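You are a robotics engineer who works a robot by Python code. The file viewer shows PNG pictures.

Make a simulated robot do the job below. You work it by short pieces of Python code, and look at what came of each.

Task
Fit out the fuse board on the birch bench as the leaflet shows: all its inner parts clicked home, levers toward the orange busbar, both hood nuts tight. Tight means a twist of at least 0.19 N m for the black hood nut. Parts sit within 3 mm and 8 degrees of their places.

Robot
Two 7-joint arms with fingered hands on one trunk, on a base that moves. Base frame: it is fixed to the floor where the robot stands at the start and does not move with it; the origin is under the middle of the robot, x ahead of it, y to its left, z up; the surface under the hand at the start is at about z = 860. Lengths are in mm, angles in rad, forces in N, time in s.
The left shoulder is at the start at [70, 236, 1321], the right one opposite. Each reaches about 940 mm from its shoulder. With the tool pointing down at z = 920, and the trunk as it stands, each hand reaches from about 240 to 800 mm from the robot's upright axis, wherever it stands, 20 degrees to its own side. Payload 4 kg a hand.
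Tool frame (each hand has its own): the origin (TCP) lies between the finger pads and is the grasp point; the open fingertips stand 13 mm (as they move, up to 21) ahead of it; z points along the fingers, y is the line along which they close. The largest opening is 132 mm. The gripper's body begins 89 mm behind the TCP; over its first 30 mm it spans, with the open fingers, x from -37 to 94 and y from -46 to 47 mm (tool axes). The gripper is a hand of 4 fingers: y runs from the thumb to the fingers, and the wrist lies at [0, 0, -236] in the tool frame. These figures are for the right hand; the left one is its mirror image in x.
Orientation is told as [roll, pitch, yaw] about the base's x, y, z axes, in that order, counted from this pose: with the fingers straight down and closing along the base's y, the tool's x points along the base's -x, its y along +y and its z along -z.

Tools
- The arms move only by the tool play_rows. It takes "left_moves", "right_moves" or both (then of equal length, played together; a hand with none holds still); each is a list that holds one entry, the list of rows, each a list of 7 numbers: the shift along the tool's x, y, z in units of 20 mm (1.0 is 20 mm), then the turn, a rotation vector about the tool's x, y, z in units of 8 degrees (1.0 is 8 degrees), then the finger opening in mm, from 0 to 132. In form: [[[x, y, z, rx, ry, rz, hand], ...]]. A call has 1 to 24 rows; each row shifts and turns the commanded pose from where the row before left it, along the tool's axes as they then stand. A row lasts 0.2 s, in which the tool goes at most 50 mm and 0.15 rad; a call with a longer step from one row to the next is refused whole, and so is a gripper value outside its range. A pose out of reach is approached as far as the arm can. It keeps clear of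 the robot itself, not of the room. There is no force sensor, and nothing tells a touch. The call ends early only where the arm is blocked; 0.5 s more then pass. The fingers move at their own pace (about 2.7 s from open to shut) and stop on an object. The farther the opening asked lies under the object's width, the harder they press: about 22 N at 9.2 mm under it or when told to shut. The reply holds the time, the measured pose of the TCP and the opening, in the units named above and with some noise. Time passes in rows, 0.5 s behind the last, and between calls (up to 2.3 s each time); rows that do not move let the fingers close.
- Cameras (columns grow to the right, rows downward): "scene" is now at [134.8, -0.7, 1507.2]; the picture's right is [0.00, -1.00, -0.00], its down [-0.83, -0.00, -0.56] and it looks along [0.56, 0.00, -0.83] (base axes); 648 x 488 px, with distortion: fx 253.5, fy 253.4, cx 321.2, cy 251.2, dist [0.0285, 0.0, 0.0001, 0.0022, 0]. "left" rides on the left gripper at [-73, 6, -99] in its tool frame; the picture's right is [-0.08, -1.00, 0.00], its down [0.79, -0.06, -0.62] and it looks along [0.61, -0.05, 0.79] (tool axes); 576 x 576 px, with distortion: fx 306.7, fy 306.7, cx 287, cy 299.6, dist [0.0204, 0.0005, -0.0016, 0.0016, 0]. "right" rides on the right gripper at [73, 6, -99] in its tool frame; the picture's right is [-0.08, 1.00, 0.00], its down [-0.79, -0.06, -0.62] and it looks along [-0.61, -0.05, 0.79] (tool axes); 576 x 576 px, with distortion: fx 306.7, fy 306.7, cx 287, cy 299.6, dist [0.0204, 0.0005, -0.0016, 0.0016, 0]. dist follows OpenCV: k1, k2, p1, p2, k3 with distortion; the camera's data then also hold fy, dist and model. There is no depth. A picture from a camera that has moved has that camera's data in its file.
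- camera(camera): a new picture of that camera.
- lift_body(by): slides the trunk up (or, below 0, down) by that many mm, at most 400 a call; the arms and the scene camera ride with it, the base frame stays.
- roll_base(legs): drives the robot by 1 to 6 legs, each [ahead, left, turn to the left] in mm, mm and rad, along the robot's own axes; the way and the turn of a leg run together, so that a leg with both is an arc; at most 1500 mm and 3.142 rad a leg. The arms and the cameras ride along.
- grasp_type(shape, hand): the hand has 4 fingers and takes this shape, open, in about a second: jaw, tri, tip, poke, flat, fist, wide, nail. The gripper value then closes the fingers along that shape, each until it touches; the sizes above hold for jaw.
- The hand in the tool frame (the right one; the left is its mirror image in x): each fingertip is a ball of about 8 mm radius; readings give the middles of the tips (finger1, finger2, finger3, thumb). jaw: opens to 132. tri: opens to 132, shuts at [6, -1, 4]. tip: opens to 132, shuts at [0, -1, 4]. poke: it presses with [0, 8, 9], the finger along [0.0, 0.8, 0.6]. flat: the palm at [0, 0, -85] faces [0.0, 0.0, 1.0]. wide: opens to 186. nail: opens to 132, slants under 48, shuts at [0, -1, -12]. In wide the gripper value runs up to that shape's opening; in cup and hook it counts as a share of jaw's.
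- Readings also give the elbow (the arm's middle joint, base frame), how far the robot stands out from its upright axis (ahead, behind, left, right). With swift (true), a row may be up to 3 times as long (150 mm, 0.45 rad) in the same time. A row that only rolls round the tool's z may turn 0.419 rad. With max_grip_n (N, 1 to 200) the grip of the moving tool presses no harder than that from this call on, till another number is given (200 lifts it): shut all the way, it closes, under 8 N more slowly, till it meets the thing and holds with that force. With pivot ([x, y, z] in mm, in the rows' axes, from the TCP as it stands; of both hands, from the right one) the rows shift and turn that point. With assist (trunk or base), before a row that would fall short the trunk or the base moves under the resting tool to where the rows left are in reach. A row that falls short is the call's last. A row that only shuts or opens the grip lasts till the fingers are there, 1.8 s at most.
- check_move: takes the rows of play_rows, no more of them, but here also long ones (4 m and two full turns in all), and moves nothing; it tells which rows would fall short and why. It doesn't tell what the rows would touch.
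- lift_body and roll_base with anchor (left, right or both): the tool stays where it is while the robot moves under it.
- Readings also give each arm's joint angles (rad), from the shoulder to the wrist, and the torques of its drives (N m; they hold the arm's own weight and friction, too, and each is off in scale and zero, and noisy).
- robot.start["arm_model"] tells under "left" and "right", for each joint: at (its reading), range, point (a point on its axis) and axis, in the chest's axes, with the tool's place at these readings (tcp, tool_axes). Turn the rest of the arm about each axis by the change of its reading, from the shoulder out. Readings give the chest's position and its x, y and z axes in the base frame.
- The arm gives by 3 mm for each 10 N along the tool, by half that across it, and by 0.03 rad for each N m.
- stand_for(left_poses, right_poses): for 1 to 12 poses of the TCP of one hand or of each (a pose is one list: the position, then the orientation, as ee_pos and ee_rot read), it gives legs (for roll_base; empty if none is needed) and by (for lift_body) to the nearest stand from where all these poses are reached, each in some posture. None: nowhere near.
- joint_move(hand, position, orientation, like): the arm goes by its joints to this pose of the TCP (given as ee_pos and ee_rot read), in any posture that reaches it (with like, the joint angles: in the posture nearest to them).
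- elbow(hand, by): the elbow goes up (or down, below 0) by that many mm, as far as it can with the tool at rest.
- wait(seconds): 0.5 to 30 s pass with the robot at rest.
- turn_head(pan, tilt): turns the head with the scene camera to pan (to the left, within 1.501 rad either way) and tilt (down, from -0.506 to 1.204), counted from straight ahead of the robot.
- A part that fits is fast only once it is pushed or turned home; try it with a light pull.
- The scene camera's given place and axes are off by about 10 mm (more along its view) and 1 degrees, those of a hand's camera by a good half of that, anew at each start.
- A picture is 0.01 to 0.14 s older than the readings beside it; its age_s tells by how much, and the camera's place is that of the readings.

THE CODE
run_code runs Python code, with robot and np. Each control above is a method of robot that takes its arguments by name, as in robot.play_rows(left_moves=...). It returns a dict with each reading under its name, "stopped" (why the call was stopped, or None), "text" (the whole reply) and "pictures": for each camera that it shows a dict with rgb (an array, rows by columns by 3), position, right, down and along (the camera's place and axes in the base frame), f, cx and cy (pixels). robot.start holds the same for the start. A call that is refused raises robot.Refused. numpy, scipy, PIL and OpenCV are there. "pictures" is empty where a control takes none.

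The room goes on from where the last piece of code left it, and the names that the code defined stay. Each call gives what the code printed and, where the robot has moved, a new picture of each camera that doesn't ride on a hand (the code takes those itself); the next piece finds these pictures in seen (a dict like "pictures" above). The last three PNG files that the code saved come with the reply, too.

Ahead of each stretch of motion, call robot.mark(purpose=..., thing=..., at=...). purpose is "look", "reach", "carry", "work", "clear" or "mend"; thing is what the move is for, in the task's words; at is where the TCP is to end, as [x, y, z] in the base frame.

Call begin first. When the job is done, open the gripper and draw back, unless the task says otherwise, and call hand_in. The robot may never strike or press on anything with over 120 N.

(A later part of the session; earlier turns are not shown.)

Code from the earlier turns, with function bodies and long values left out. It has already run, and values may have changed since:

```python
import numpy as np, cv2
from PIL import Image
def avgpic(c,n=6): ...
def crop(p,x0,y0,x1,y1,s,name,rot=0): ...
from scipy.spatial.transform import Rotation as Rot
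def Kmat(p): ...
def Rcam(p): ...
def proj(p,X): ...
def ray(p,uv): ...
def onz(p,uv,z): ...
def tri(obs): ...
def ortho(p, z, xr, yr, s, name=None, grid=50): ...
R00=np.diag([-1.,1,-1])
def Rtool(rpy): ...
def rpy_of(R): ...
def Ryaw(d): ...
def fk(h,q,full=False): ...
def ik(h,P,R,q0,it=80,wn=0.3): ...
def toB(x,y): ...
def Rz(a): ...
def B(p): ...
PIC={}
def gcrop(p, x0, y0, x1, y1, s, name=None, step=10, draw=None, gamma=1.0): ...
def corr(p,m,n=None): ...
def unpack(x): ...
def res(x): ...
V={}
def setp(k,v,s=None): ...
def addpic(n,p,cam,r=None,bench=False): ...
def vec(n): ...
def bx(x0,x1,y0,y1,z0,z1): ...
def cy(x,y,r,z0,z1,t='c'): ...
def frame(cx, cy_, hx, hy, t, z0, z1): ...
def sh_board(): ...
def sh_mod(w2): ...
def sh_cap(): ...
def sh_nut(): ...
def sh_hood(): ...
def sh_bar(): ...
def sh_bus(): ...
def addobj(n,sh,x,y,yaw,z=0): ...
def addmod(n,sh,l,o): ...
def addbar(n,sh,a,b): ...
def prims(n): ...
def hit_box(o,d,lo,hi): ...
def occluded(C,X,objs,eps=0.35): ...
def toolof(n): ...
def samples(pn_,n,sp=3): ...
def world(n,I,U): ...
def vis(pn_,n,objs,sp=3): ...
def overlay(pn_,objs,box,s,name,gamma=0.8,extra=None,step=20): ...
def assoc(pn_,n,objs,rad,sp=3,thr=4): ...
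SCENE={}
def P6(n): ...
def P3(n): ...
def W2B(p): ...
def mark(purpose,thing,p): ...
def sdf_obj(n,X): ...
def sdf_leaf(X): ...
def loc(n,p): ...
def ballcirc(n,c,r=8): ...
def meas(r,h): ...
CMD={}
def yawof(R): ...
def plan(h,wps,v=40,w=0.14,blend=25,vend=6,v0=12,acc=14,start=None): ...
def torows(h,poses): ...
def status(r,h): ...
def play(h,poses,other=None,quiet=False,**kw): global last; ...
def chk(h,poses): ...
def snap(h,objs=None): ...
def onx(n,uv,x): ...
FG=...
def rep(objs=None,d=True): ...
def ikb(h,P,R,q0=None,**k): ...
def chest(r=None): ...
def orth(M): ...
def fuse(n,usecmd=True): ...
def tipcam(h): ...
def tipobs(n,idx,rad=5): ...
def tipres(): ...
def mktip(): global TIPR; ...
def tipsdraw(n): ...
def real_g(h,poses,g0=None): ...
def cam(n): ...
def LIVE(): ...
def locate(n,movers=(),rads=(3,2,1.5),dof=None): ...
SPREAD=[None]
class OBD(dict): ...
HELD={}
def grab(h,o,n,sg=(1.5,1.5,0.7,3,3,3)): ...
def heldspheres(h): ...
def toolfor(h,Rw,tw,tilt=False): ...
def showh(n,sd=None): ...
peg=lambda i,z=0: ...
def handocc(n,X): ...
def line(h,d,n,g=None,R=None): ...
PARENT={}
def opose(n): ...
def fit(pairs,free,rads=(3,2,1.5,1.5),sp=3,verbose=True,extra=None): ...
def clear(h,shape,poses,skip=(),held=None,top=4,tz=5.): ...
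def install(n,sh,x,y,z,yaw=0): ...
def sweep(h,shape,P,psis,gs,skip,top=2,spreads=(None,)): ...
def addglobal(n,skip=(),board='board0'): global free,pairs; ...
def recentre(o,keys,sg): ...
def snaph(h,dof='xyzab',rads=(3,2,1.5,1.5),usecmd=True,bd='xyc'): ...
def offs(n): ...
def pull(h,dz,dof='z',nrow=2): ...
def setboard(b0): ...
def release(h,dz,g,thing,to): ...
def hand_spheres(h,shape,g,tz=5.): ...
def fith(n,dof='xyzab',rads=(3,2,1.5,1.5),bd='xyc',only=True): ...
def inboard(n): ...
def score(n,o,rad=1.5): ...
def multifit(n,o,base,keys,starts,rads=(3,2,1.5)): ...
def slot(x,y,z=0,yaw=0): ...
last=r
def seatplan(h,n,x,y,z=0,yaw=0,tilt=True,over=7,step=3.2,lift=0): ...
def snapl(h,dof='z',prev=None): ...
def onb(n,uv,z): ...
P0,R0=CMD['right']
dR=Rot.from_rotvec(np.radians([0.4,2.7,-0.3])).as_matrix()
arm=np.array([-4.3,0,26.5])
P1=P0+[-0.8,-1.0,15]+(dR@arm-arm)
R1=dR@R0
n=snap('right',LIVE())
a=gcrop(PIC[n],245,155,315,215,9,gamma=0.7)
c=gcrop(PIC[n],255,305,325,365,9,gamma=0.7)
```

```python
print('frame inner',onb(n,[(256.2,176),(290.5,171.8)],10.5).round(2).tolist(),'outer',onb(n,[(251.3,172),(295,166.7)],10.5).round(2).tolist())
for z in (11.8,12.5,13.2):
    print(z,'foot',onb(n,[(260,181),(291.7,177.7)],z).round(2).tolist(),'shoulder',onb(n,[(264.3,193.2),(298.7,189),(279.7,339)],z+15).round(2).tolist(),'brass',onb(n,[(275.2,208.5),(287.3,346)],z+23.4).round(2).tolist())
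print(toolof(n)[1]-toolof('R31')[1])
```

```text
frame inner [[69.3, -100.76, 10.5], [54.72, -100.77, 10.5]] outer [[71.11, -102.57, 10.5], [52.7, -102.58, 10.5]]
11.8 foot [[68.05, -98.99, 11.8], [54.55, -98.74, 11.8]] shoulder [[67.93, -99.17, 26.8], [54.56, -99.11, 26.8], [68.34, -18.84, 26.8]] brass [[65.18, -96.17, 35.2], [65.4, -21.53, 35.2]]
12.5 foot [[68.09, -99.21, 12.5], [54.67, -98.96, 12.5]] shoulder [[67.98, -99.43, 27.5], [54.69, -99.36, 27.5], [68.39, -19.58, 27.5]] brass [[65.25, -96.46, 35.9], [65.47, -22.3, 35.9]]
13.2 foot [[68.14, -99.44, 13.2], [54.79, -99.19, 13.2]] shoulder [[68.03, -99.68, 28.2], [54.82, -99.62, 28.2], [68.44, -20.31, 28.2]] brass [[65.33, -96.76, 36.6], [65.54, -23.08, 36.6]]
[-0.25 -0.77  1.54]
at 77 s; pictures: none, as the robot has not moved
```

```python
P0,R0=CMD['right']; P1=P0+[0.5,-0.75,0]
play('right',[(P1-[0,0,z],R0,0) for z in (0.2,1.5,3,5,8,11,14,16)])
recentre('gbarh','xyzabc',(.7,1,2,1,3,1)); n=snapl('right','xyzabc'); nP=n
overlay(n,SCENE[n],(200,130,380,370),5,'b.png',gamma=0.6)
```

```text
right t=78.7 stop=None cmd=[710.96  52.13 894.25] yaw=90.7 meas-cmd=[-0.45 -0.45 13.55] rot(mrad)=[-3. -3. -2.] grip=6.7 tips=[[23.4, 9.6, 3.5], [-0.1, 7.4, 3.2], [-23.1, 8.1, 4.2], [0.3, -10.2, 2.2]]
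   q=[1.58, -0.11, -2.412, 0.595, -1.134, 0.801, -0.752] tau=[7.24, 0.54, -0.43, -1.27, 0.65, -1.67, -0.16] trunk=[-800.0, 140.0]
scores [172, 172, 172, 173, 151, 188] gbarh [ -1.51  -5.38 -25.72  -1.99 -10.54 -90.26] sd [0.21 0.09 0.25 0.23 0.22 0.1 ]
R33 tool-cmd [ 0.5  -0.04 14.4 ] rot mrad [-2.5 -1.2 -3.5] noise [ 0.55  0.52  0.26 -0.57  1.86 -0.88]
  in hand [ -1.51  -5.38 -25.72  -1.99 -10.54 -90.26] sd  | in board [ 63.24 -61.63  12.07] [-1.11 -1.61 -0.06]
at 79 s; pictures: scene, b.png
```

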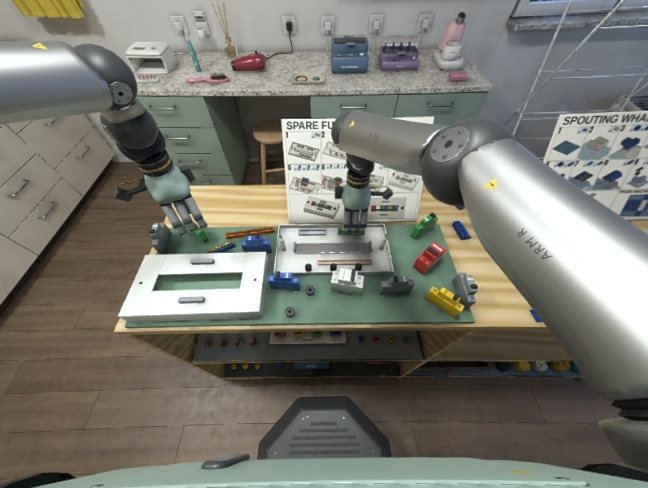

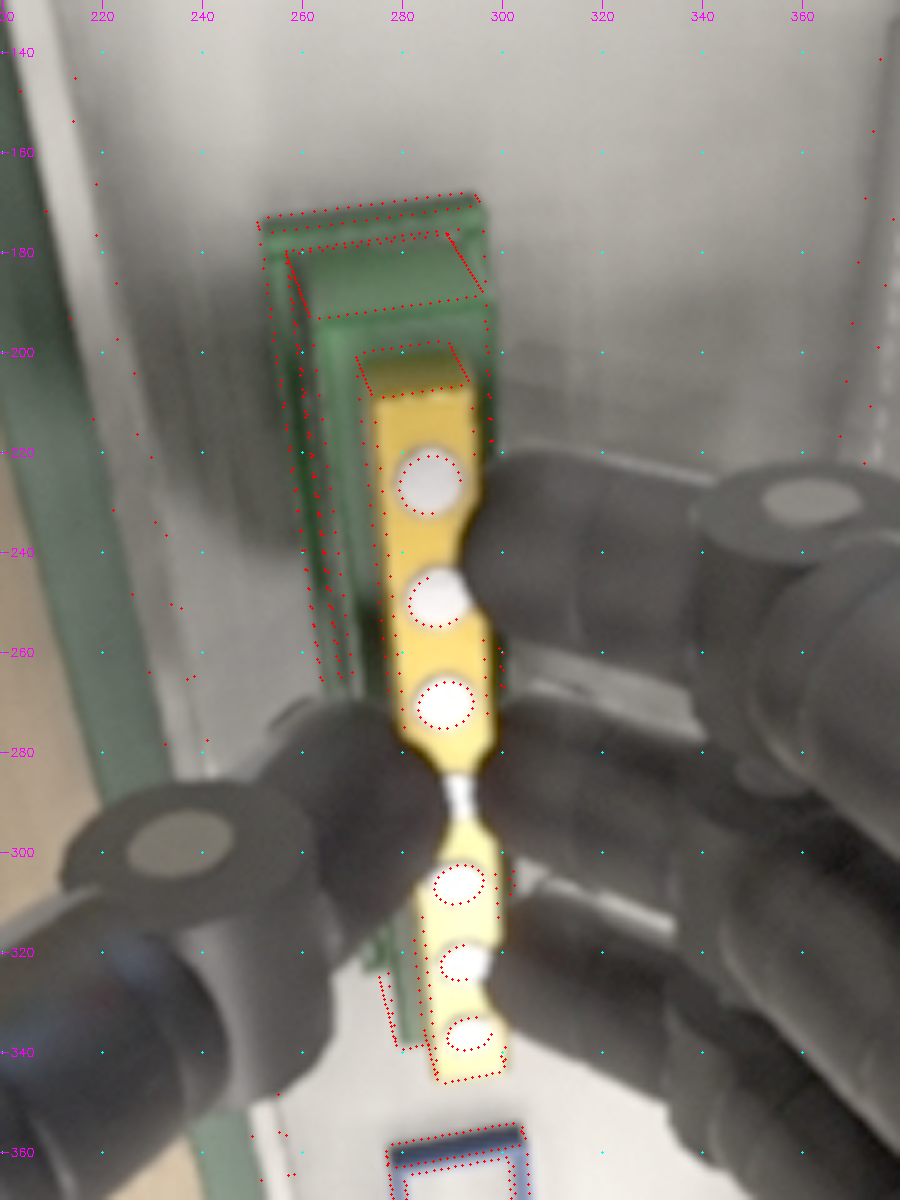

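```python
a=gcrop(PIC[n],243,160,308,220,10,gamma=0.6); c=gcrop(PIC[n],255,305,320,365,10,gamma=0.7)
Image.fromarray(np.hstack([a,c])).save('a.png')
def cs(n,x0,y0,x1,y1,s,lo=20,hi=130):
    q=dict(PIC[n]); q['rgb']=np.clip((PIC[n]['rgb'].astype(float)-lo)*255/(hi-lo),0,255).astype(np.uint8); return gcrop(q,x0,y0,x1,y1,s)
Image.fromarray(np.hstack([cs(k,243,160,308,290,7,10,120) for k in('R31','R32','R33')])).save('b.png')
```

```text
at 79 s; pictures: a.png, b.png
```

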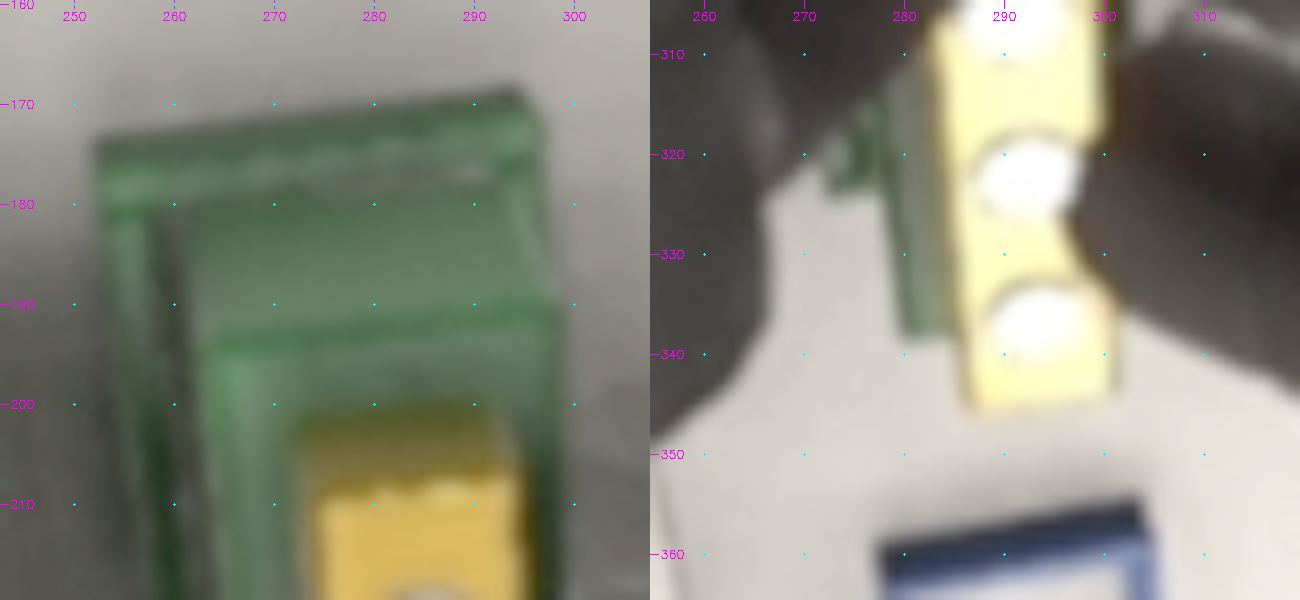

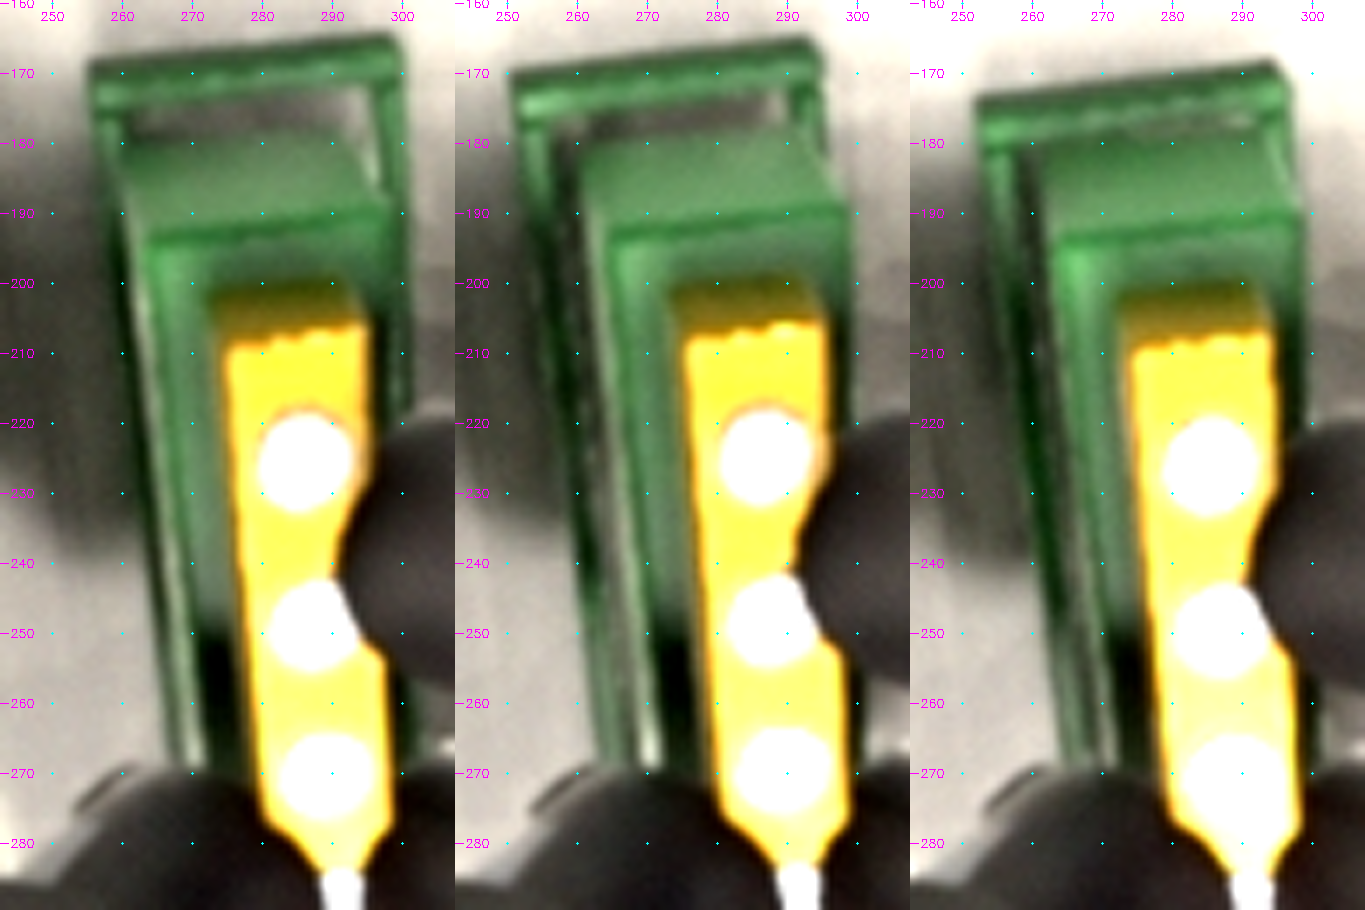

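```python
P0,R0=CMD['right']; P1=np.array([P0[0]+0.7,P0[1]+0.1,909.6])
play('right',[(P0+[0,0,7],R0,0),(np.r_[P0[:2],909.6],R0,0),(P1,R0,0)])
n=snap('right',LIVE()); fuse(n); SCENE[n].append('gbarh@'+n)
fit([(n,a) for a in ['board']+list(PARENT)],P6(n),rads=(3,2,1.5)); print(toolof(n)[1],toolof('R33')[1])
Image.fromarray(np.hstack([cs(k,243,160,308,220,10,10,120) for k in('R33',n)])).save('b.png')
```

```text
right t=79.6 stop=None cmd=[711.66  52.23 909.6 ] yaw=90.7 meas-cmd=[-0.88  0.27  1.3 ] rot(mrad)=[-1.  0.  0.] grip=6.0 tips=[[23.4, 9.6, 3.5], [-0.1, 8.0, 4.8], [-23.1, 8.1, 4.2], [0.3, -10.2, 2.2]]
   q=[1.597, -0.087, -2.372, 0.644, -1.148, 0.761, -0.75] tau=[20.99, 0.54, 1.88, -4.65, -0.14, -0.09, -0.03] trunk=[-800.0, 140.0]
n 1091 med|e| 0.36 last step 0.81
[711.17  52.15 909.94] [711.47  52.09 908.65]
at 80 s; pictures: scene, b.png
```

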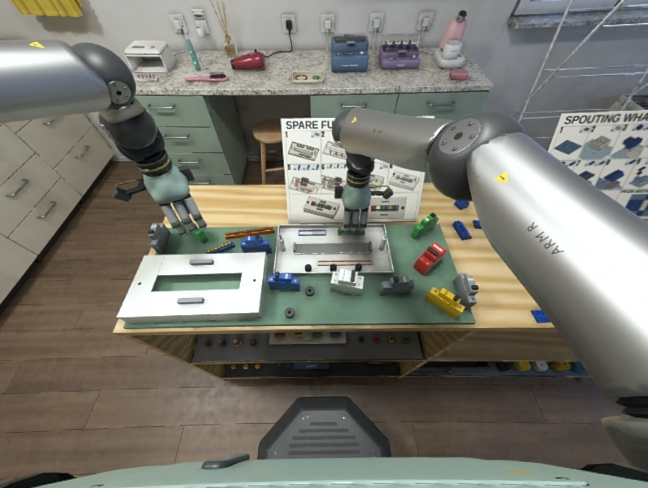

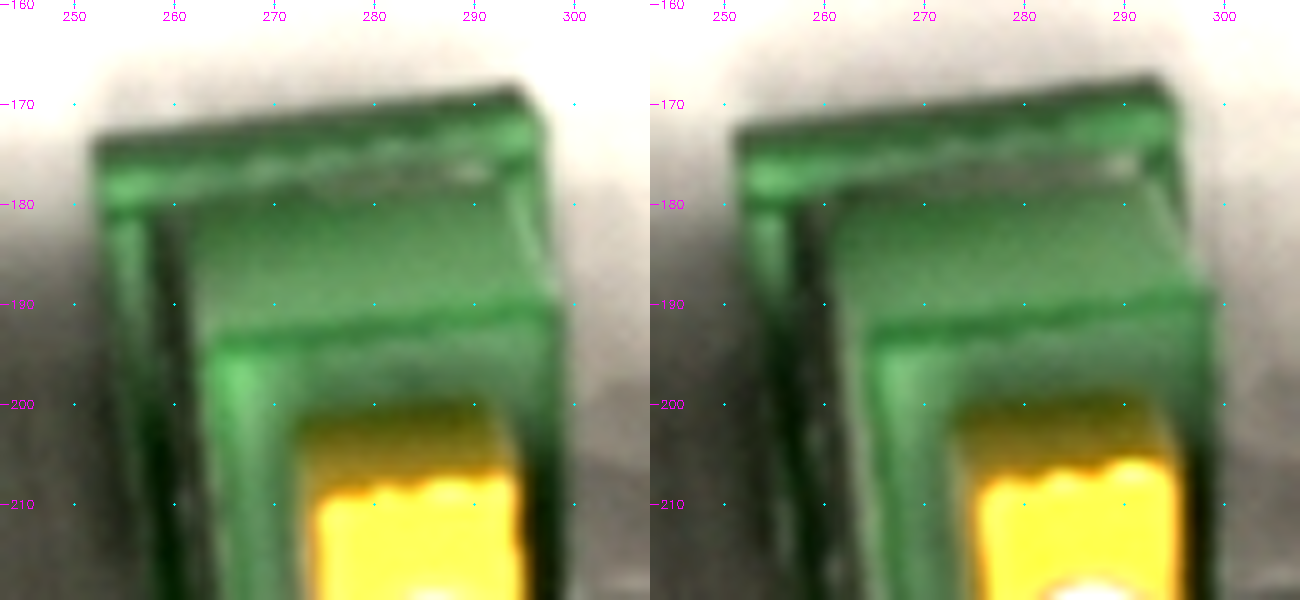

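```python
P0,R0=CMD['right']; P1=P0+[1.0,0,0.8]
play('right',[(P1,R0,0)])
n=snap('right',LIVE()); fuse(n); SCENE[n].append('gbarh@'+n)
fit([(n,a) for a in ['board']+list(PARENT)],P6(n),rads=(3,2,1.5,1.5)); print(toolof(n)[1])
Image.fromarray(np.hstack([cs(k,243,160,308,220,10,10,120) for k in('R34',n)])).save('b.png')
```

```text
right t=80.1 stop=None cmd=[712.66  52.23 910.4 ] yaw=90.7 meas-cmd=[-0.62 -0.06  0.6 ] rot(mrad)=[-1. -2.  2.] grip=6.0 tips=[[23.4, 9.6, 3.5], [-0.1, 8.0, 4.8], [-23.1, 8.1, 4.2], [0.3, -10.2, 2.2]]
   q=[1.599, -0.089, -2.375, 0.639, -1.148, 0.764, -0.752] tau=[20.54, -0.07, 2.17, -4.44, -0.28, -0.09, -0.14] trunk=[-800.0, 140.0]
n 1051 med|e| 0.38 last step 0.03
[712.56  51.89 911.37]
at 80 s; pictures: scene, b.png
```

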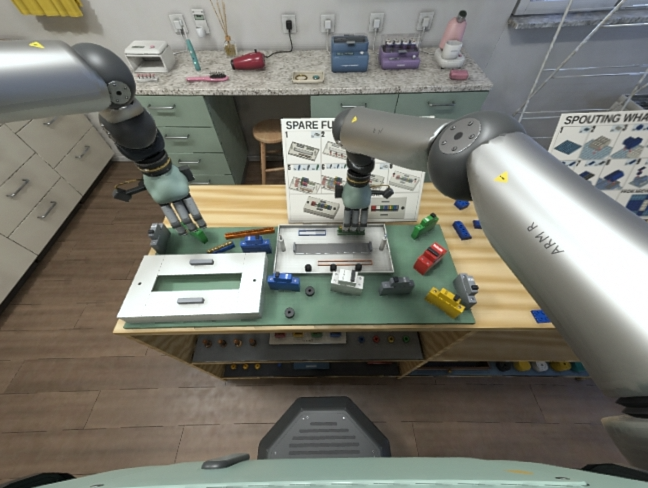

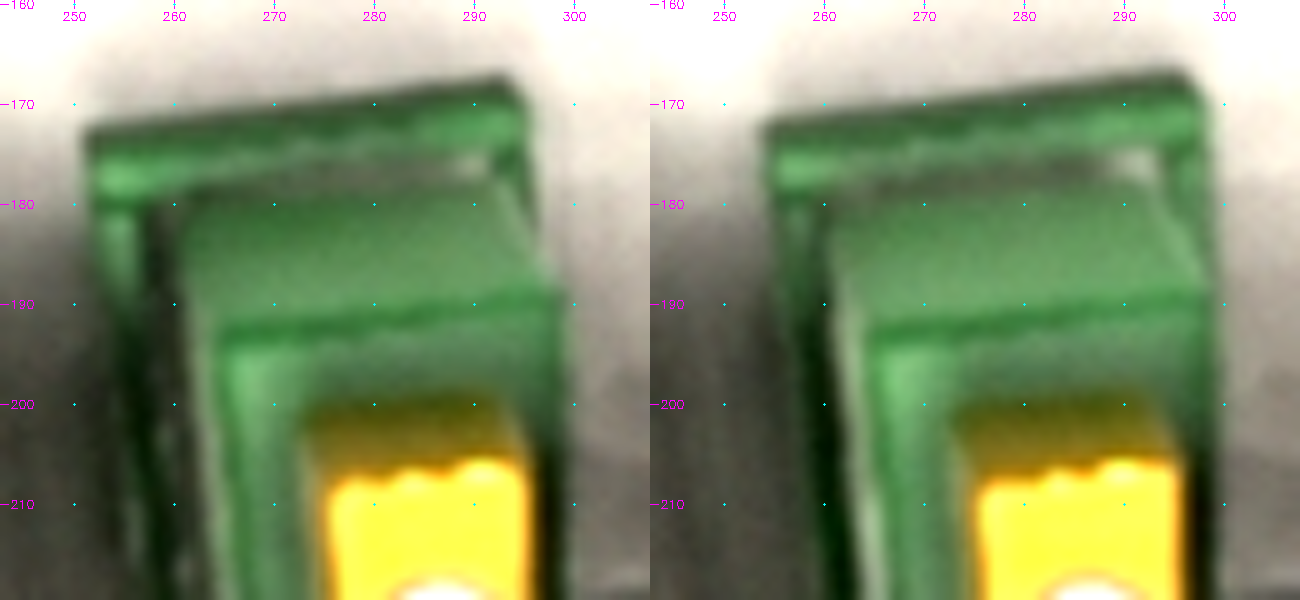

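```python
P0,R0=CMD['right']; P1=P0+[-0.3,0.1,0]
play('right',[(P1-[0,0,z],R0,0) for z in (1.5,3,4.5,6)])
n=snap('right',LIVE()); fuse(n,False); SCENE[n].append('gbarh@'+n)
fit([(n,a) for a in ['board']+list(PARENT)],P6(n),rads=(3,2,1.5,1.5)); print(toolof(n)[1])
Image.fromarray(np.hstack([cs(k,243,160,308,220,10,10,120) for k in('R35',n)])).save('b.png')
```

```text
right t=81.3 stop=None cmd=[712.36  52.33 904.4 ] yaw=90.7 meas-cmd=[-2.01 -0.81  2.3 ] rot(mrad)=[-1. -2.  2.] grip=6.0 tips=[[23.4, 9.6, 3.5], [-0.1, 8.0, 4.8], [-22.4, 8.2, 4.6], [0.3, -10.2, 2.2]]
   q=[1.587, -0.094, -2.382, 0.628, -1.14, 0.766, -0.75] tau=[19.81, 0.77, 1.66, -4.54, -0.17, -0.19, -0.14] trunk=[-800.0, 140.0]
n 1021 med|e| 0.37 last step 0.04
[711.89  52.39 906.02]
at 81 s; pictures: scene, b.png
```

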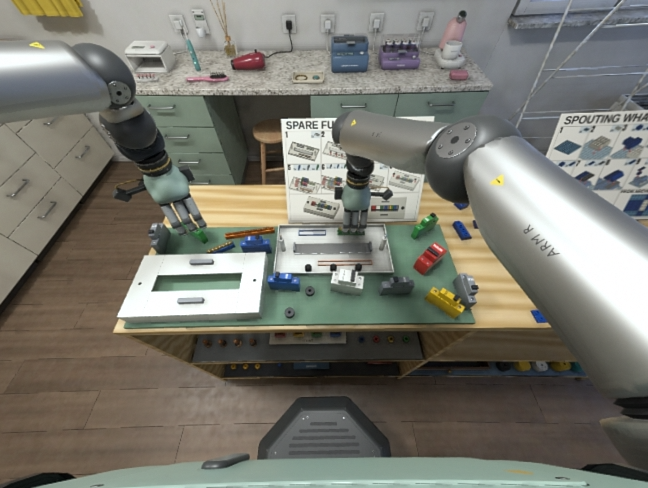

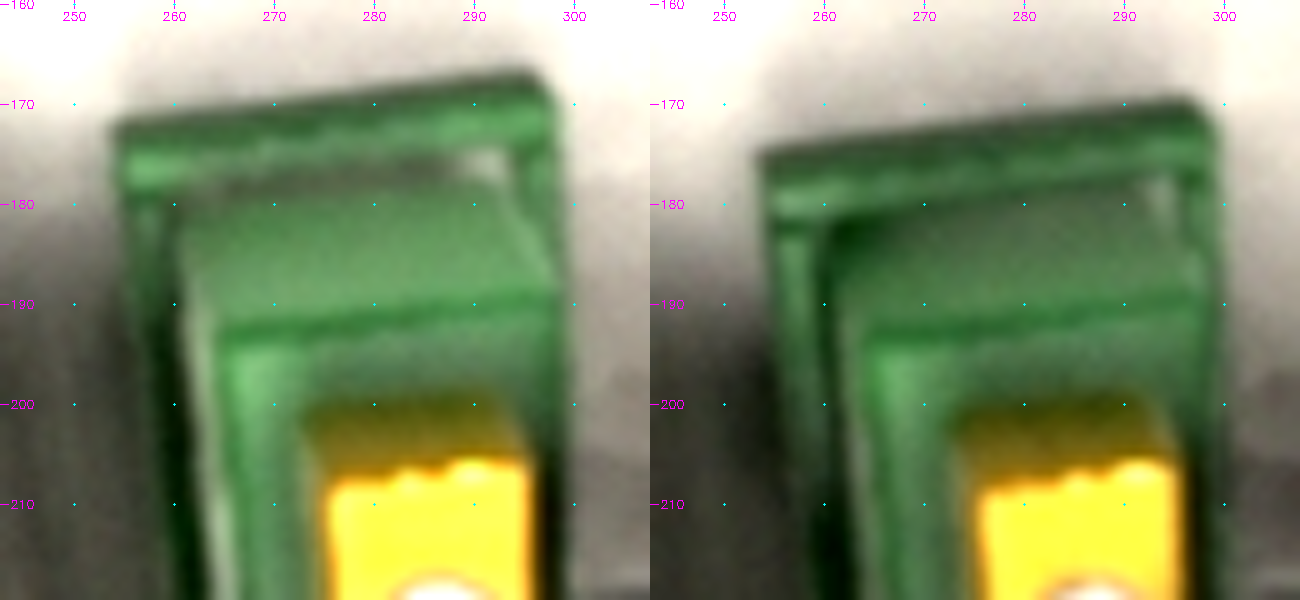

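```python
P0,R0=CMD['right']
play('right',[(P0-[0,0,z],R0,0) for z in (2.5,5.5,8.5,11)])
recentre('gbarh','xyzabc',(.7,1,2,1,3,1)); n=snapl('right','xyzabc'); nP=n
play('right',line('right',[0,0,offs(n)[0][2]+3.0],3))
n=snapl('right','xyzabc')
Image.fromarray(np.hstack([gcrop(PIC[k],235,160,335,370,5,gamma=0.6) for k in(nP,n)])).save('b.png')
```

```text
right t=82.3 stop=None cmd=[712.36  52.33 893.4 ] yaw=90.7 meas-cmd=[-1.25  1.43 11.7 ] rot(mrad)=[-3. -3. -3.] grip=6.4 tips=[[23.4, 9.6, 3.5], [0.5, 8.7, 5.3], [-22.4, 8.2, 4.6], [0.5, -9.5, 0.9]]
   q=[1.571, -0.113, -2.417, 0.588, -1.126, 0.801, -0.75] tau=[11.49, 0.34, 0.15, -3.12, 0.95, -1.62, -0.12] trunk=[-800.0, 140.0]
scores [171, 171, 172, 99, 201, 107] gbarh [ -1.48  -4.27 -25.88  -1.83  -9.85 -90.49] sd [0.32 0.08 0.35 0.28 0.2  0.1 ]
R37 tool-cmd [-0.45  0.18 10.84] rot mrad [-3.  -1.8 -0.9] noise [ 1.12  0.22 -0.45 -1.76  0.97  1.34]
  in hand [ -1.48  -4.27 -25.88  -1.83  -9.85 -90.49] sd  | in board [ 62.58 -61.19   7.68] [-1.02 -0.95 -0.13]
right t=83.2 stop=None cmd=[712.36  52.33 907.24] yaw=90.7 meas-cmd=[-1.3   0.26 -4.04] rot(mrad)=[-2.  2.  0.] grip=6.3 tips=[[23.4, 9.6, 3.5], [0.5, 8.7, 5.3], [-22.4, 8.2, 4.6], [0.5, -9.5, 0.9]]
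   q=[1.585, -0.098, -2.391, 0.623, -1.138, 0.777, -0.75] tau=[23.16, 0.85, 1.53, -6.24, -0.05, -0.66, -0.03] trunk=[-800.0, 140.0]
scores [201, 200, 201, 159, 143, 149] gbarh [ -1.38  -4.52 -26.57  -1.73 -10.17 -90.69] sd [0.31 0.08 0.35 0.28 0.2  0.1 ]
R38 tool-cmd [-0.53  0.15 -2.45] rot mrad [-2.4  3.4  1.7] noise [ 0.69  0.7   0.56 -1.15  1.43  0.36]
  in hand [ -1.38  -4.52 -26.57  -1.73 -10.17 -90.69] sd  | in board [ 62.5  -61.09   7.5 ] [-0.91 -0.97 -0.17]
at 83 s; pictures: scene, b.png
```

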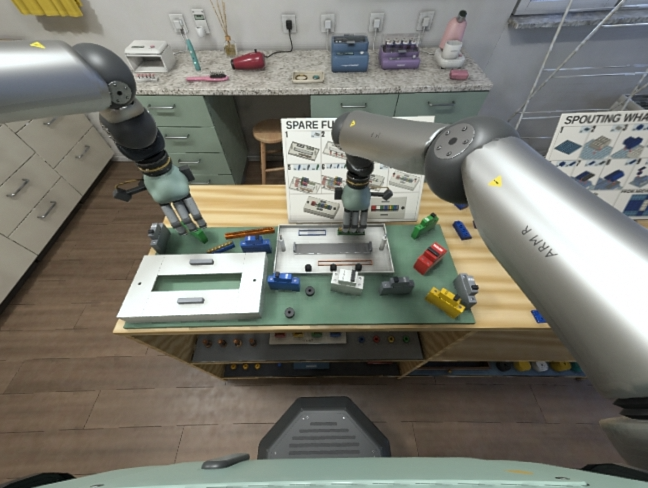

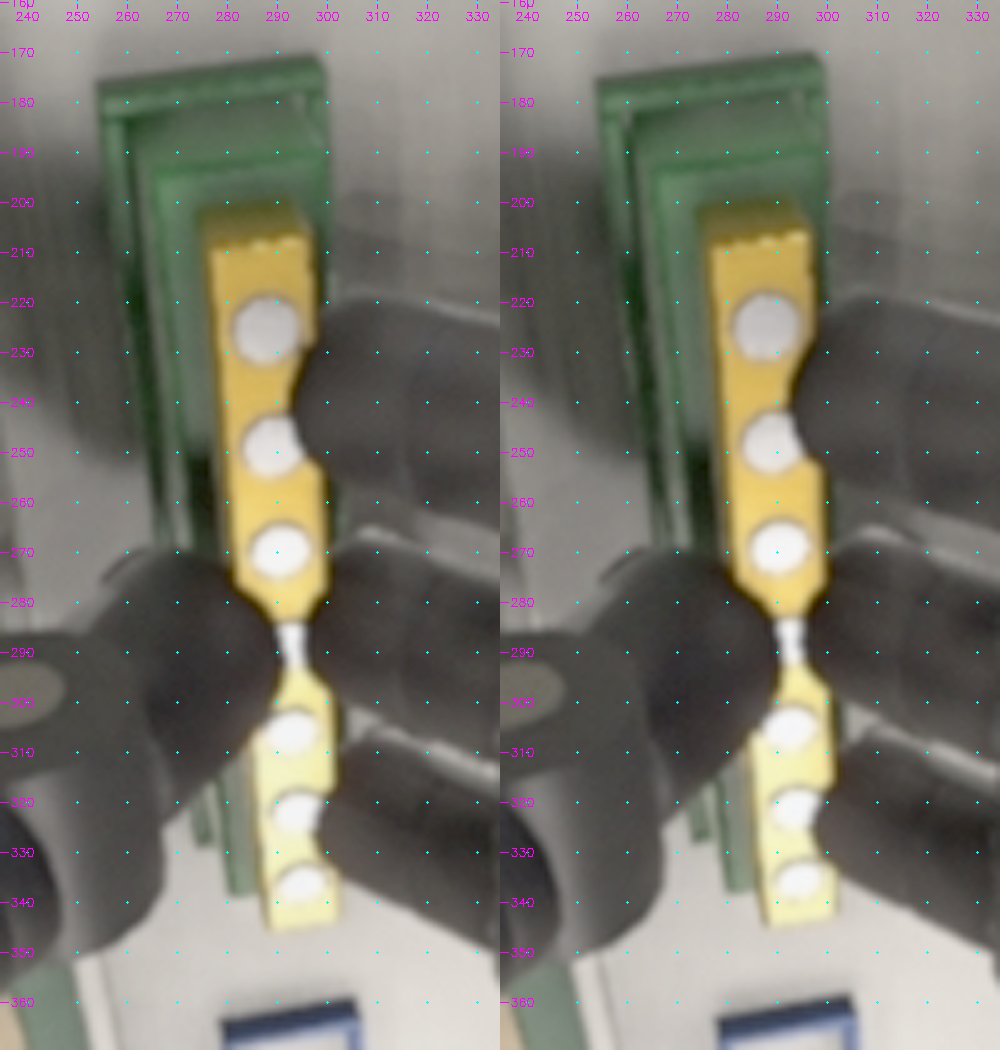

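```python
install('gbarI','bar',V['gV'],V['gW'],V['bF']); HELD.pop('right')
def Rtilt(psi,t=0,p=0):
    # t>0: thumb side lower (hand leans to the thumb); p: about the pinch axis
    return Rz(np.radians(psi))@Rot.from_euler('xy',[t,p],degrees=True).as_matrix()@R00
print(np.degrees(rpy_of(CMD['right'][1])),Rtilt(90,8)[:,2],CMD['right'][1][:,2])
ql=np.array(last['left_joint angles'])
for nm,o in (('bus','bus'),('bbar','bbar')):
  for base in (270,90):
    for t in (0,5):
        for s in (-10,0,10):
            R=Rtilt(base+V[o+'.c'],t); P=loc(o,[0,s,25]); q=ikb('left',P,R,np.r_[ql[:6],2.5 if base==270 else -0.4])
            print(nm,base,t,s,clear('left','jaw',[(P,R,17),(P+[0,0,12],R,17)],skip=(o,'mat')+(('bus',) if o=='bbar' else ()),top=2),'j7',q[0][6].round(2),q[1].round(1),round(q[3],2))
for base in (270,90):
  for t in (0,5):
    for s in (-10,0,10):
        R=Rtilt(base+V['board.c'],t); P=slot(V['oV'],V['oW']+s,26)[1]; q=ikb('left',P,R,np.r_[ql[:6],2.5 if base==270 else -0.4])
        print('bus slot',base,t,s,clear('left','jaw',[(P,R,2),(P,R,14)],skip=('mat',),top=3),'j7',q[0][6].round(2),q[1].round(1),round(q[3],2))
R=Rtilt(270,6); P=slot(V['gV'],V['bW2'],26)[1]; print('blue slot',clear('left','jaw',[(P,R,2),(P,R,15)],skip=('mat',),top=3),ikb('left',P,R,np.r_[ql[:6],2.5]))
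```

```text
[ 8.99 -1.06 90.73] [-0.14  0.   -0.99] [-0.16  0.02 -0.99]
bus 270 0 -10 [('blu2', (-0.4, 'thumb2')), ('hood', (43.0, 'thumb2'))] j7 2.37 0.0 0.19
bus 270 0 0 [('blu2', (-1.6, 'thumb2')), ('bbar', (40.8, 'thumbtip'))] j7 2.36 0.0 0.2
bus 270 0 10 [('blu2', (1.7, 'thumb2')), ('bbar', (31.6, 'thumbtip'))] j7 2.35 0.0 0.2
bus 270 5 -10 [('blu2', (-3.7, 'thumb2')), ('hood', (38.3, 'thumb2'))] j7 2.42 0.0 0.21
bus 270 5 0 [('blu2', (-4.8, 'thumb2')), ('hood', (36.9, 'thumb2'))] j7 2.41 0.0 0.22
bus 270 5 10 [('blu2', (-0.6, 'thumb2')), ('bbar', (31.2, 'thumb0'))] j7 2.41 0.0 0.22
bus 90 0 -10 [('blu2', (3.1, 'mid2')), ('bbar', (29.1, 'out0'))] j7 -0.72 0.0 0.25
bus 90 0 0 [('blu2', (1.9, 'mid2')), ('bbar', (20.1, 'out1'))] j7 -0.73 0.0 0.25
bus 90 0 10 [('blu2', (3.5, 'out2')), ('bbar', (11.3, 'out0'))] j7 -0.74 0.0 0.25
bus 90 5 -10 [('blu2', (6.7, 'mid2')), ('bbar', (30.2, 'out0'))] j7 -0.81 0.0 0.21
bus 90 5 0 [('blu2', (5.5, 'mid2')), ('bbar', (21.1, 'out0'))] j7 -0.82 0.0 0.21
bus 90 5 10 [('blu2', (7.0, 'out2')), ('bbar', (12.4, 'out0'))] j7 -0.82 0.0 0.21
bbar 270 0 -10 [('hood', (2.7, 'thumb1')), ('grnL', (10.7, 'out1'))] j7 2.72 0.0 0.16
bbar 270 0 0 [('hood', (-1.2, 'thumb1')), ('grnL', (6.3, 'out1'))] j7 2.71 0.0 0.17
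bbar 270 0 10 [('hood', (-5.0, 'thumb1')), ('grnL', (2.4, 'out1'))] j7 2.71 0.0 0.17
bbar 270 5 -10 [('hood', (-0.9, 'thumb1')), ('grnL', (14.1, 'out1'))] j7 2.77 0.0 0.16
bbar 270 5 0 [('hood', (-4.3, 'thumb1')), ('grnL', (10.0, 'out1'))] j7 2.76 0.0 0.17
bbar 270 5 10 [('hood', (-7.6, 'thumb1')), ('grnL', (6.0, 'out1'))] j7 2.76 0.0 0.17
bbar 90 0 -10 [('hood', (-8.3, 'out1')), ('blu2', (11.3, 'out1'))] j7 -0.36 0.0 0.26
bbar 90 0 0 [('hood', (-11.7, 'out1')), ('grnL', (18.6, 'thumb1'))] j7 -0.37 0.0 0.26
bbar 90 0 10 [('hood', (-14.4, 'out1')), ('grnL', (11.2, 'thumb1'))] j7 -0.38 0.0 0.26
bbar 90 5 -10 [('hood', (-5.9, 'out1')), ('blu2', (12.8, 'out1'))] j7 -0.42 0.0 0.25
bbar 90 5 0 [('hood', (-9.9, 'out1')), ('grnL', (15.9, 'thumb1'))] j7 -0.43 0.0 0.25
bbar 90 5 10 [('hood', (-13.7, 'out1')), ('grnL', (7.6, 'thumb1'))] j7 -0.44 0.0 0.25
bus slot 270 0 -10 [('rcd', (1.9, 'thumb2')), ('capP2', (8.4, 'thumbtip')), ('board', (8.7, 'thumbtip'))] j7 2.76 0.0 0.12
bus slot 270 0 0 [('rcd', (-0.1, 'thumb2')), ('board', (8.7, 'thumbtip')), ('capP1', (14.4, 'outtip'))] j7 2.77 0.0 0.12
bus slot 270 0 10 [('rcd', (-2.1, 'thumb2')), ('capP1', (6.7, 'thumbtip')), ('board', (8.7, 'thumbtip'))] j7 2.78 0.0 0.13
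bus slot 270 5 -10 [('rcd', (-1.8, 'thumb2')), ('board', (7.7, 'thumbtip')), ('capP2', (8.1, 'thumbtip'))] j7 2.82 0.0 0.11
bus slot 270 5 0 [('rcd', (-3.9, 'thumb2')), ('board', (7.7, 'thumbtip')), ('capP1', (15.0, 'outtip'))] j7 2.83 0.0 0.12
bus slot 270 5 10 [('rcd', (-6.0, 'thumb2')), ('capP1', (6.3, 'thumbtip')), ('board', (7.7, 'thumbtip'))] j7 2.84 0.0 0.12
bus slot 90 0 -10 [('capP2', (-6.5, 'outtip')), ('rcd', (0.3, 'out2')), ('capP1', (5.5, 'outtip'))] j7 -0.27 0.0 0.26
bus slot 90 0 0 [('capP1', (-2.0, 'outtip')), ('capP2', (-1.1, 'outtip')), ('rcd', (0.2, 'out2'))] j7 -0.27 0.0 0.27
bus slot 90 0 10 [('capP1', (-6.3, 'outtip')), ('rcd', (0.9, 'mid2')), ('board', (6.0, 'outtip'))] j7 -0.26 0.0 0.27
bus slot 90 5 -10 [('capP2', (-5.2, 'outtip')), ('rcd', (4.7, 'out2')), ('capP1', (6.0, 'outtip'))] j7 -0.34 0.0 0.2
bus slot 90 5 0 [('capP1', (-1.0, 'outtip')), ('capP2', (-0.2, 'outtip')), ('rcd', (4.5, 'out2'))] j7 -0.34 0.0 0.24
bus slot 90 5 10 [('capP1', (-5.0, 'outtip')), ('rcd', (5.3, 'mid2')), ('board', (7.3, 'outtip'))] j7 -0.33 0.0 0.26
blue slot [('board', (3.1, 'outtip')), ('leaflet', (36.9, 'mid1')), ('gbarI', (49.3, 'outtip'))] (array([ 1.46,  0.02, -1.76,  0.86, -1.29, -0.04,  2.41]), np.float64(3.4693117685644956e-13), np.float64(1.8599514632089964e-16), np.float64(0.17920809853424347))
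at 83 s; pictures: none, as the robot has not moved
```

```python
for k,pts in [('R26',dict(tD=((209.5,297),11),tP=((130,356),12),fD=((392,228),32),fP=((472,278),33))),('R30',dict(tD=((235,298),11),tP=((152,348),12),fD=((359,230),32),fP=((439,275),33))),('R27',dict(tD=((224,298),11),fD=((367,230),32))),('R14',dict(tD=((222,298),11),tP=((144,352),12),fD=((371,284),10),fP=((437,339),11)))]:
    print(k,PIC[k]['tips'][[1,3]].tolist(),{a:onx(k,*b)[1:].round(1).tolist() for a,b in pts.items()})
print('thumb PIP disc',onx('R26',(99,365),12),onx('R26',(130,336),12),onx('R26',(105,388),12),'finger PIP disc',onx('R26',(511,287),33),onx('R26',(470,262),33))
print('thumb DIP disc',onx('R30',(211,303),11),onx('R30',(238,285.5),11),'finger DIP disc',onx('R30',(382,232),32),onx('R30',(360,222),32))
```

```text
R26 [[0.3, 20.8, 5.4], [0.8, -22.3, 3.9]] {'tD': [-31.3, -13.0], 'tP': [-50.3, -41.6], 'fD': [35.3, -9.4], 'fP': [45.8, -42.0]}
R30 [[-0.7, 7.7, 4.8], [0.3, -10.2, 2.2]] {'tD': [-21.3, -14.7], 'tP': [-44.4, -38.9], 'fD': [24.4, -8.9], 'fP': [38.7, -39.7]}
R27 [[-0.2, 10.6, 4.7], [0.3, -15.3, 3.1]] {'tD': [-25.6, -14.3], 'fD': [26.9, -9.4]}
R14 [[0.2, 14.4, 4.2], [-0.1, -16.2, 1.8]] {'tD': [-26.4, -14.2], 'tP': [-46.4, -40.4], 'fD': [30.1, -10.5], 'fP': [42.4, -41.5]}
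thumb PIP disc [ 12.   -58.59 -44.49] [ 12.   -53.83 -32.77] [ 12.   -52.84 -53.01] finger PIP disc [ 33.    52.54 -46.63] [ 33.    48.69 -34.76]
thumb DIP disc [ 11.   -30.05 -16.77] [ 11.   -21.1   -6.74] finger DIP disc [ 32.    31.4  -11.68] [32.   25.91 -2.82]
at 83 s; pictures: none, as the robot has not moved
```

```python
FG['f']={0:((24.4,-8.9),(38.7,-39.7)),13:((30,-10),(42.4,-41.5)),25:((35.3,-9.4),(45.8,-42)),34:((39.5,-9.5),(49,-42)),50:((47.2,-9.6),(53,-42.5)),90:((60.5,-12.6),(56.5,-44.5)),132:((70.6,-14.1),(58.8,-46))}
FG['t']={0:((-21.3,-14.5),(-44.4,-38.9)),13:((-26.4,-14.2),(-46.4,-40.4)),25:((-31.3,-13),(-50.3,-41.6)),34:((-34.5,-12.8),(-52,-42)),50:((-39.5,-12),(-55,-42)),90:((-55,-11.5),(-57,-43)),132:((-70.7,-11.1),(-57.4,-42.3))}
def hand_spheres(h,shape,g,tz=5.):
    S=[];L=[]
    def chain(x,pts,rs,lab):
        for k,(a,b) in enumerate(zip(pts[:-1],pts[1:])):
            n=int(np.linalg.norm(np.array(a)-b)/4)+1
            for s in np.arange(n)/n:
                S.append([x,*(np.array(a)*(1-s)+np.array(b)*s),rs[k]*(1-s)+rs[k+1]*s]); L.append(lab+('tip' if k==0 and s<0.3 else str(k)))
    def jt(k): gs=sorted(FG[k]); A=np.array([FG[k][a] for a in gs]).reshape(len(gs),4); v=[np.interp(g,gs,A[:,j]) for j in range(4)]; return [v[:2],v[2:]]
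    f=[(g/2+8,tz)]+jt('f')+[(35,-92)]; rf=(8,8.5,10,11)
    chain(0,f,rf,'mid'); chain(0,[(-g/2-9.7,tz-1.5)]+jt('t')+[(-35,-92)],(9.5,9.8,11.3,12),'thumb')
    y=(102 if g>22 else 77) if SPREAD[0] is None else SPREAD[0]
    for x,y in zip((23,-23) if h=='right' else (-23,23),np.broadcast_to(y,(2,))):
        if shape=='jaw': chain(x,f,rf,'out')
        else:
            k=(101.5-y)/23.5; A=np.array([(101.3,-11.4),(89,-27),(68,-53),(35,-92)])*(1-k)+np.array([(78,3.6),(73,-15.5),(60,-46.5),(35,-92)])*k; A[0,1]+=8*k*(1-k); chain(x,list(A),rf,'out')
    sg=1 if h=='right' else -1
    for x in (-20,0,20):
        for y in(-28,0,28):
            for z in(-107,-135,-170): S.append([x,y,z,20]); L.append('palm')
    for x in (50,76):
        for y in (-8,20): S.append([sg*x,y,-107,19]); L.append('cam')
    return np.array(S),np.array(L)
for t in (0,-2,-4):
    for s in (-14,-10,-6,12):
        R=Rtilt(270+V['bus.c'],t); P=loc('bus',[0,s,17]); a=clear('left','jaw',[(P+[0,0,z],R,g) for z,g in((0,7),(0,17),(8,17),(16,17))],skip=('bus','mat'),top=2)
        R=Rtilt(270+V['board.c'],t); P=slot(V['oV'],V['oW']+s,17)[1]; b=clear('left','jaw',[(P+[0,0,z],R,g) for z,g in((0,7),(0,15),(8,15),(16,15))],skip=('mat',),top=3)
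        print(t,s,a,b)
for t in (0,3,6):
    for s in (-14,-12,-8):
        R=Rtilt(270+V['bbar.c'],t); P=loc('bbar',[0,s,25]); print('bbar',t,s,clear('left','jaw',[(P,R,15),(P+[0,0,12],R,15)],skip=('bbar','mat','bus'),top=2))
```

```text
0 -14 [('blu2', (0.6, 'thumb2')), ('hood', (41.4, 'thumb2'))] [('board', (1.1, 'outtip')), ('rcd', (2.6, 'thumb2')), ('capP2', (3.2, 'thumbtip'))]
0 -10 [('blu2', (0.1, 'thumb2')), ('hood', (40.8, 'thumb2'))] [('board', (1.1, 'outtip')), ('rcd', (1.8, 'thumb2')), ('capP2', (7.2, 'thumbtip'))]
0 -6 [('blu2', (-0.3, 'thumb2')), ('hood', (40.3, 'thumb2'))] [('rcd', (0.9, 'thumb2')), ('board', (1.1, 'outtip')), ('capP2', (11.2, 'thumbtip'))]
0 12 [('blu2', (1.2, 'thumb2')), ('bbar', (28.4, 'thumb0'))] [('rcd', (-2.8, 'thumb2')), ('board', (1.1, 'outtip')), ('capP1', (3.3, 'thumbtip'))]
-2 -14 [('blu2', (2.0, 'thumb2')), ('board', (43.0, 'outtip'))] [('board', (0.6, 'outtip')), ('capP2', (3.3, 'thumbtip')), ('rcd', (4.0, 'thumb2'))]
-2 -10 [('blu2', (1.6, 'thumb2')), ('hood', (42.7, 'thumb2'))] [('board', (0.6, 'outtip')), ('rcd', (3.2, 'thumb2')), ('capP2', (7.3, 'thumbtip'))]
-2 -6 [('blu2', (1.1, 'thumb2')), ('bbar', (41.9, 'outtip'))] [('board', (0.6, 'outtip')), ('rcd', (2.3, 'thumb2')), ('capP2', (11.2, 'thumbtip'))]
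-2 12 [('blu2', (3.3, 'thumb1')), ('bbar', (28.6, 'thumb0'))] [('rcd', (-1.4, 'thumb2')), ('board', (0.6, 'outtip')), ('capP1', (3.4, 'thumbtip'))]
-4 -14 [('blu2', (3.5, 'thumb2')), ('board', (43.0, 'outtip'))] [('board', (0.2, 'outtip')), ('capP2', (3.3, 'thumbtip')), ('rcd', (5.5, 'thumb2'))]
-4 -10 [('blu2', (3.1, 'thumb2')), ('bbar', (44.6, 'outtip'))] [('board', (0.2, 'outtip')), ('rcd', (4.6, 'thumb2')), ('capP2', (7.3, 'thumbtip'))]
-4 -6 [('blu2', (2.6, 'thumb2')), ('bbar', (41.8, 'outtip'))] [('board', (0.2, 'outtip')), ('rcd', (3.8, 'thumb2')), ('capP2', (11.3, 'thumbtip'))]
-4 12 [('blu2', (5.3, 'thumb1')), ('bbar', (28.8, 'thumb0'))] [('rcd', (0.1, 'thumb2')), ('board', (0.2, 'outtip')), ('capP1', (3.4, 'thumbtip'))]
bbar 0 -14 [('hood', (5.5, 'thumb1')), ('grnL', (15.8, 'out1'))]
bbar 0 -12 [('hood', (4.7, 'thumb1')), ('grnL', (14.6, 'out1'))]
bbar 0 -8 [('hood', (3.2, 'thumb1')), ('grnL', (12.6, 'out1'))]
bbar 3 -14 [('hood', (3.4, 'thumb1')), ('grnL', (17.6, 'out1'))]
bbar 3 -12 [('hood', (2.6, 'thumb1')), ('grnL', (16.5, 'out1'))]
bbar 3 -8 [('hood', (1.2, 'thumb1')), ('grnL', (14.7, 'out1'))]
bbar 6 -14 [('hood', (1.2, 'thumb1')), ('grnL', (19.4, 'out1'))]
bbar 6 -12 [('hood', (0.6, 'thumb1')), ('grnL', (18.4, 'out1'))]
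bbar 6 -8 [('hood', (-0.9, 'thumb1')), ('grnL', (16.6, 'out1'))]
at 83 s; pictures: none, as the robot has not moved
```

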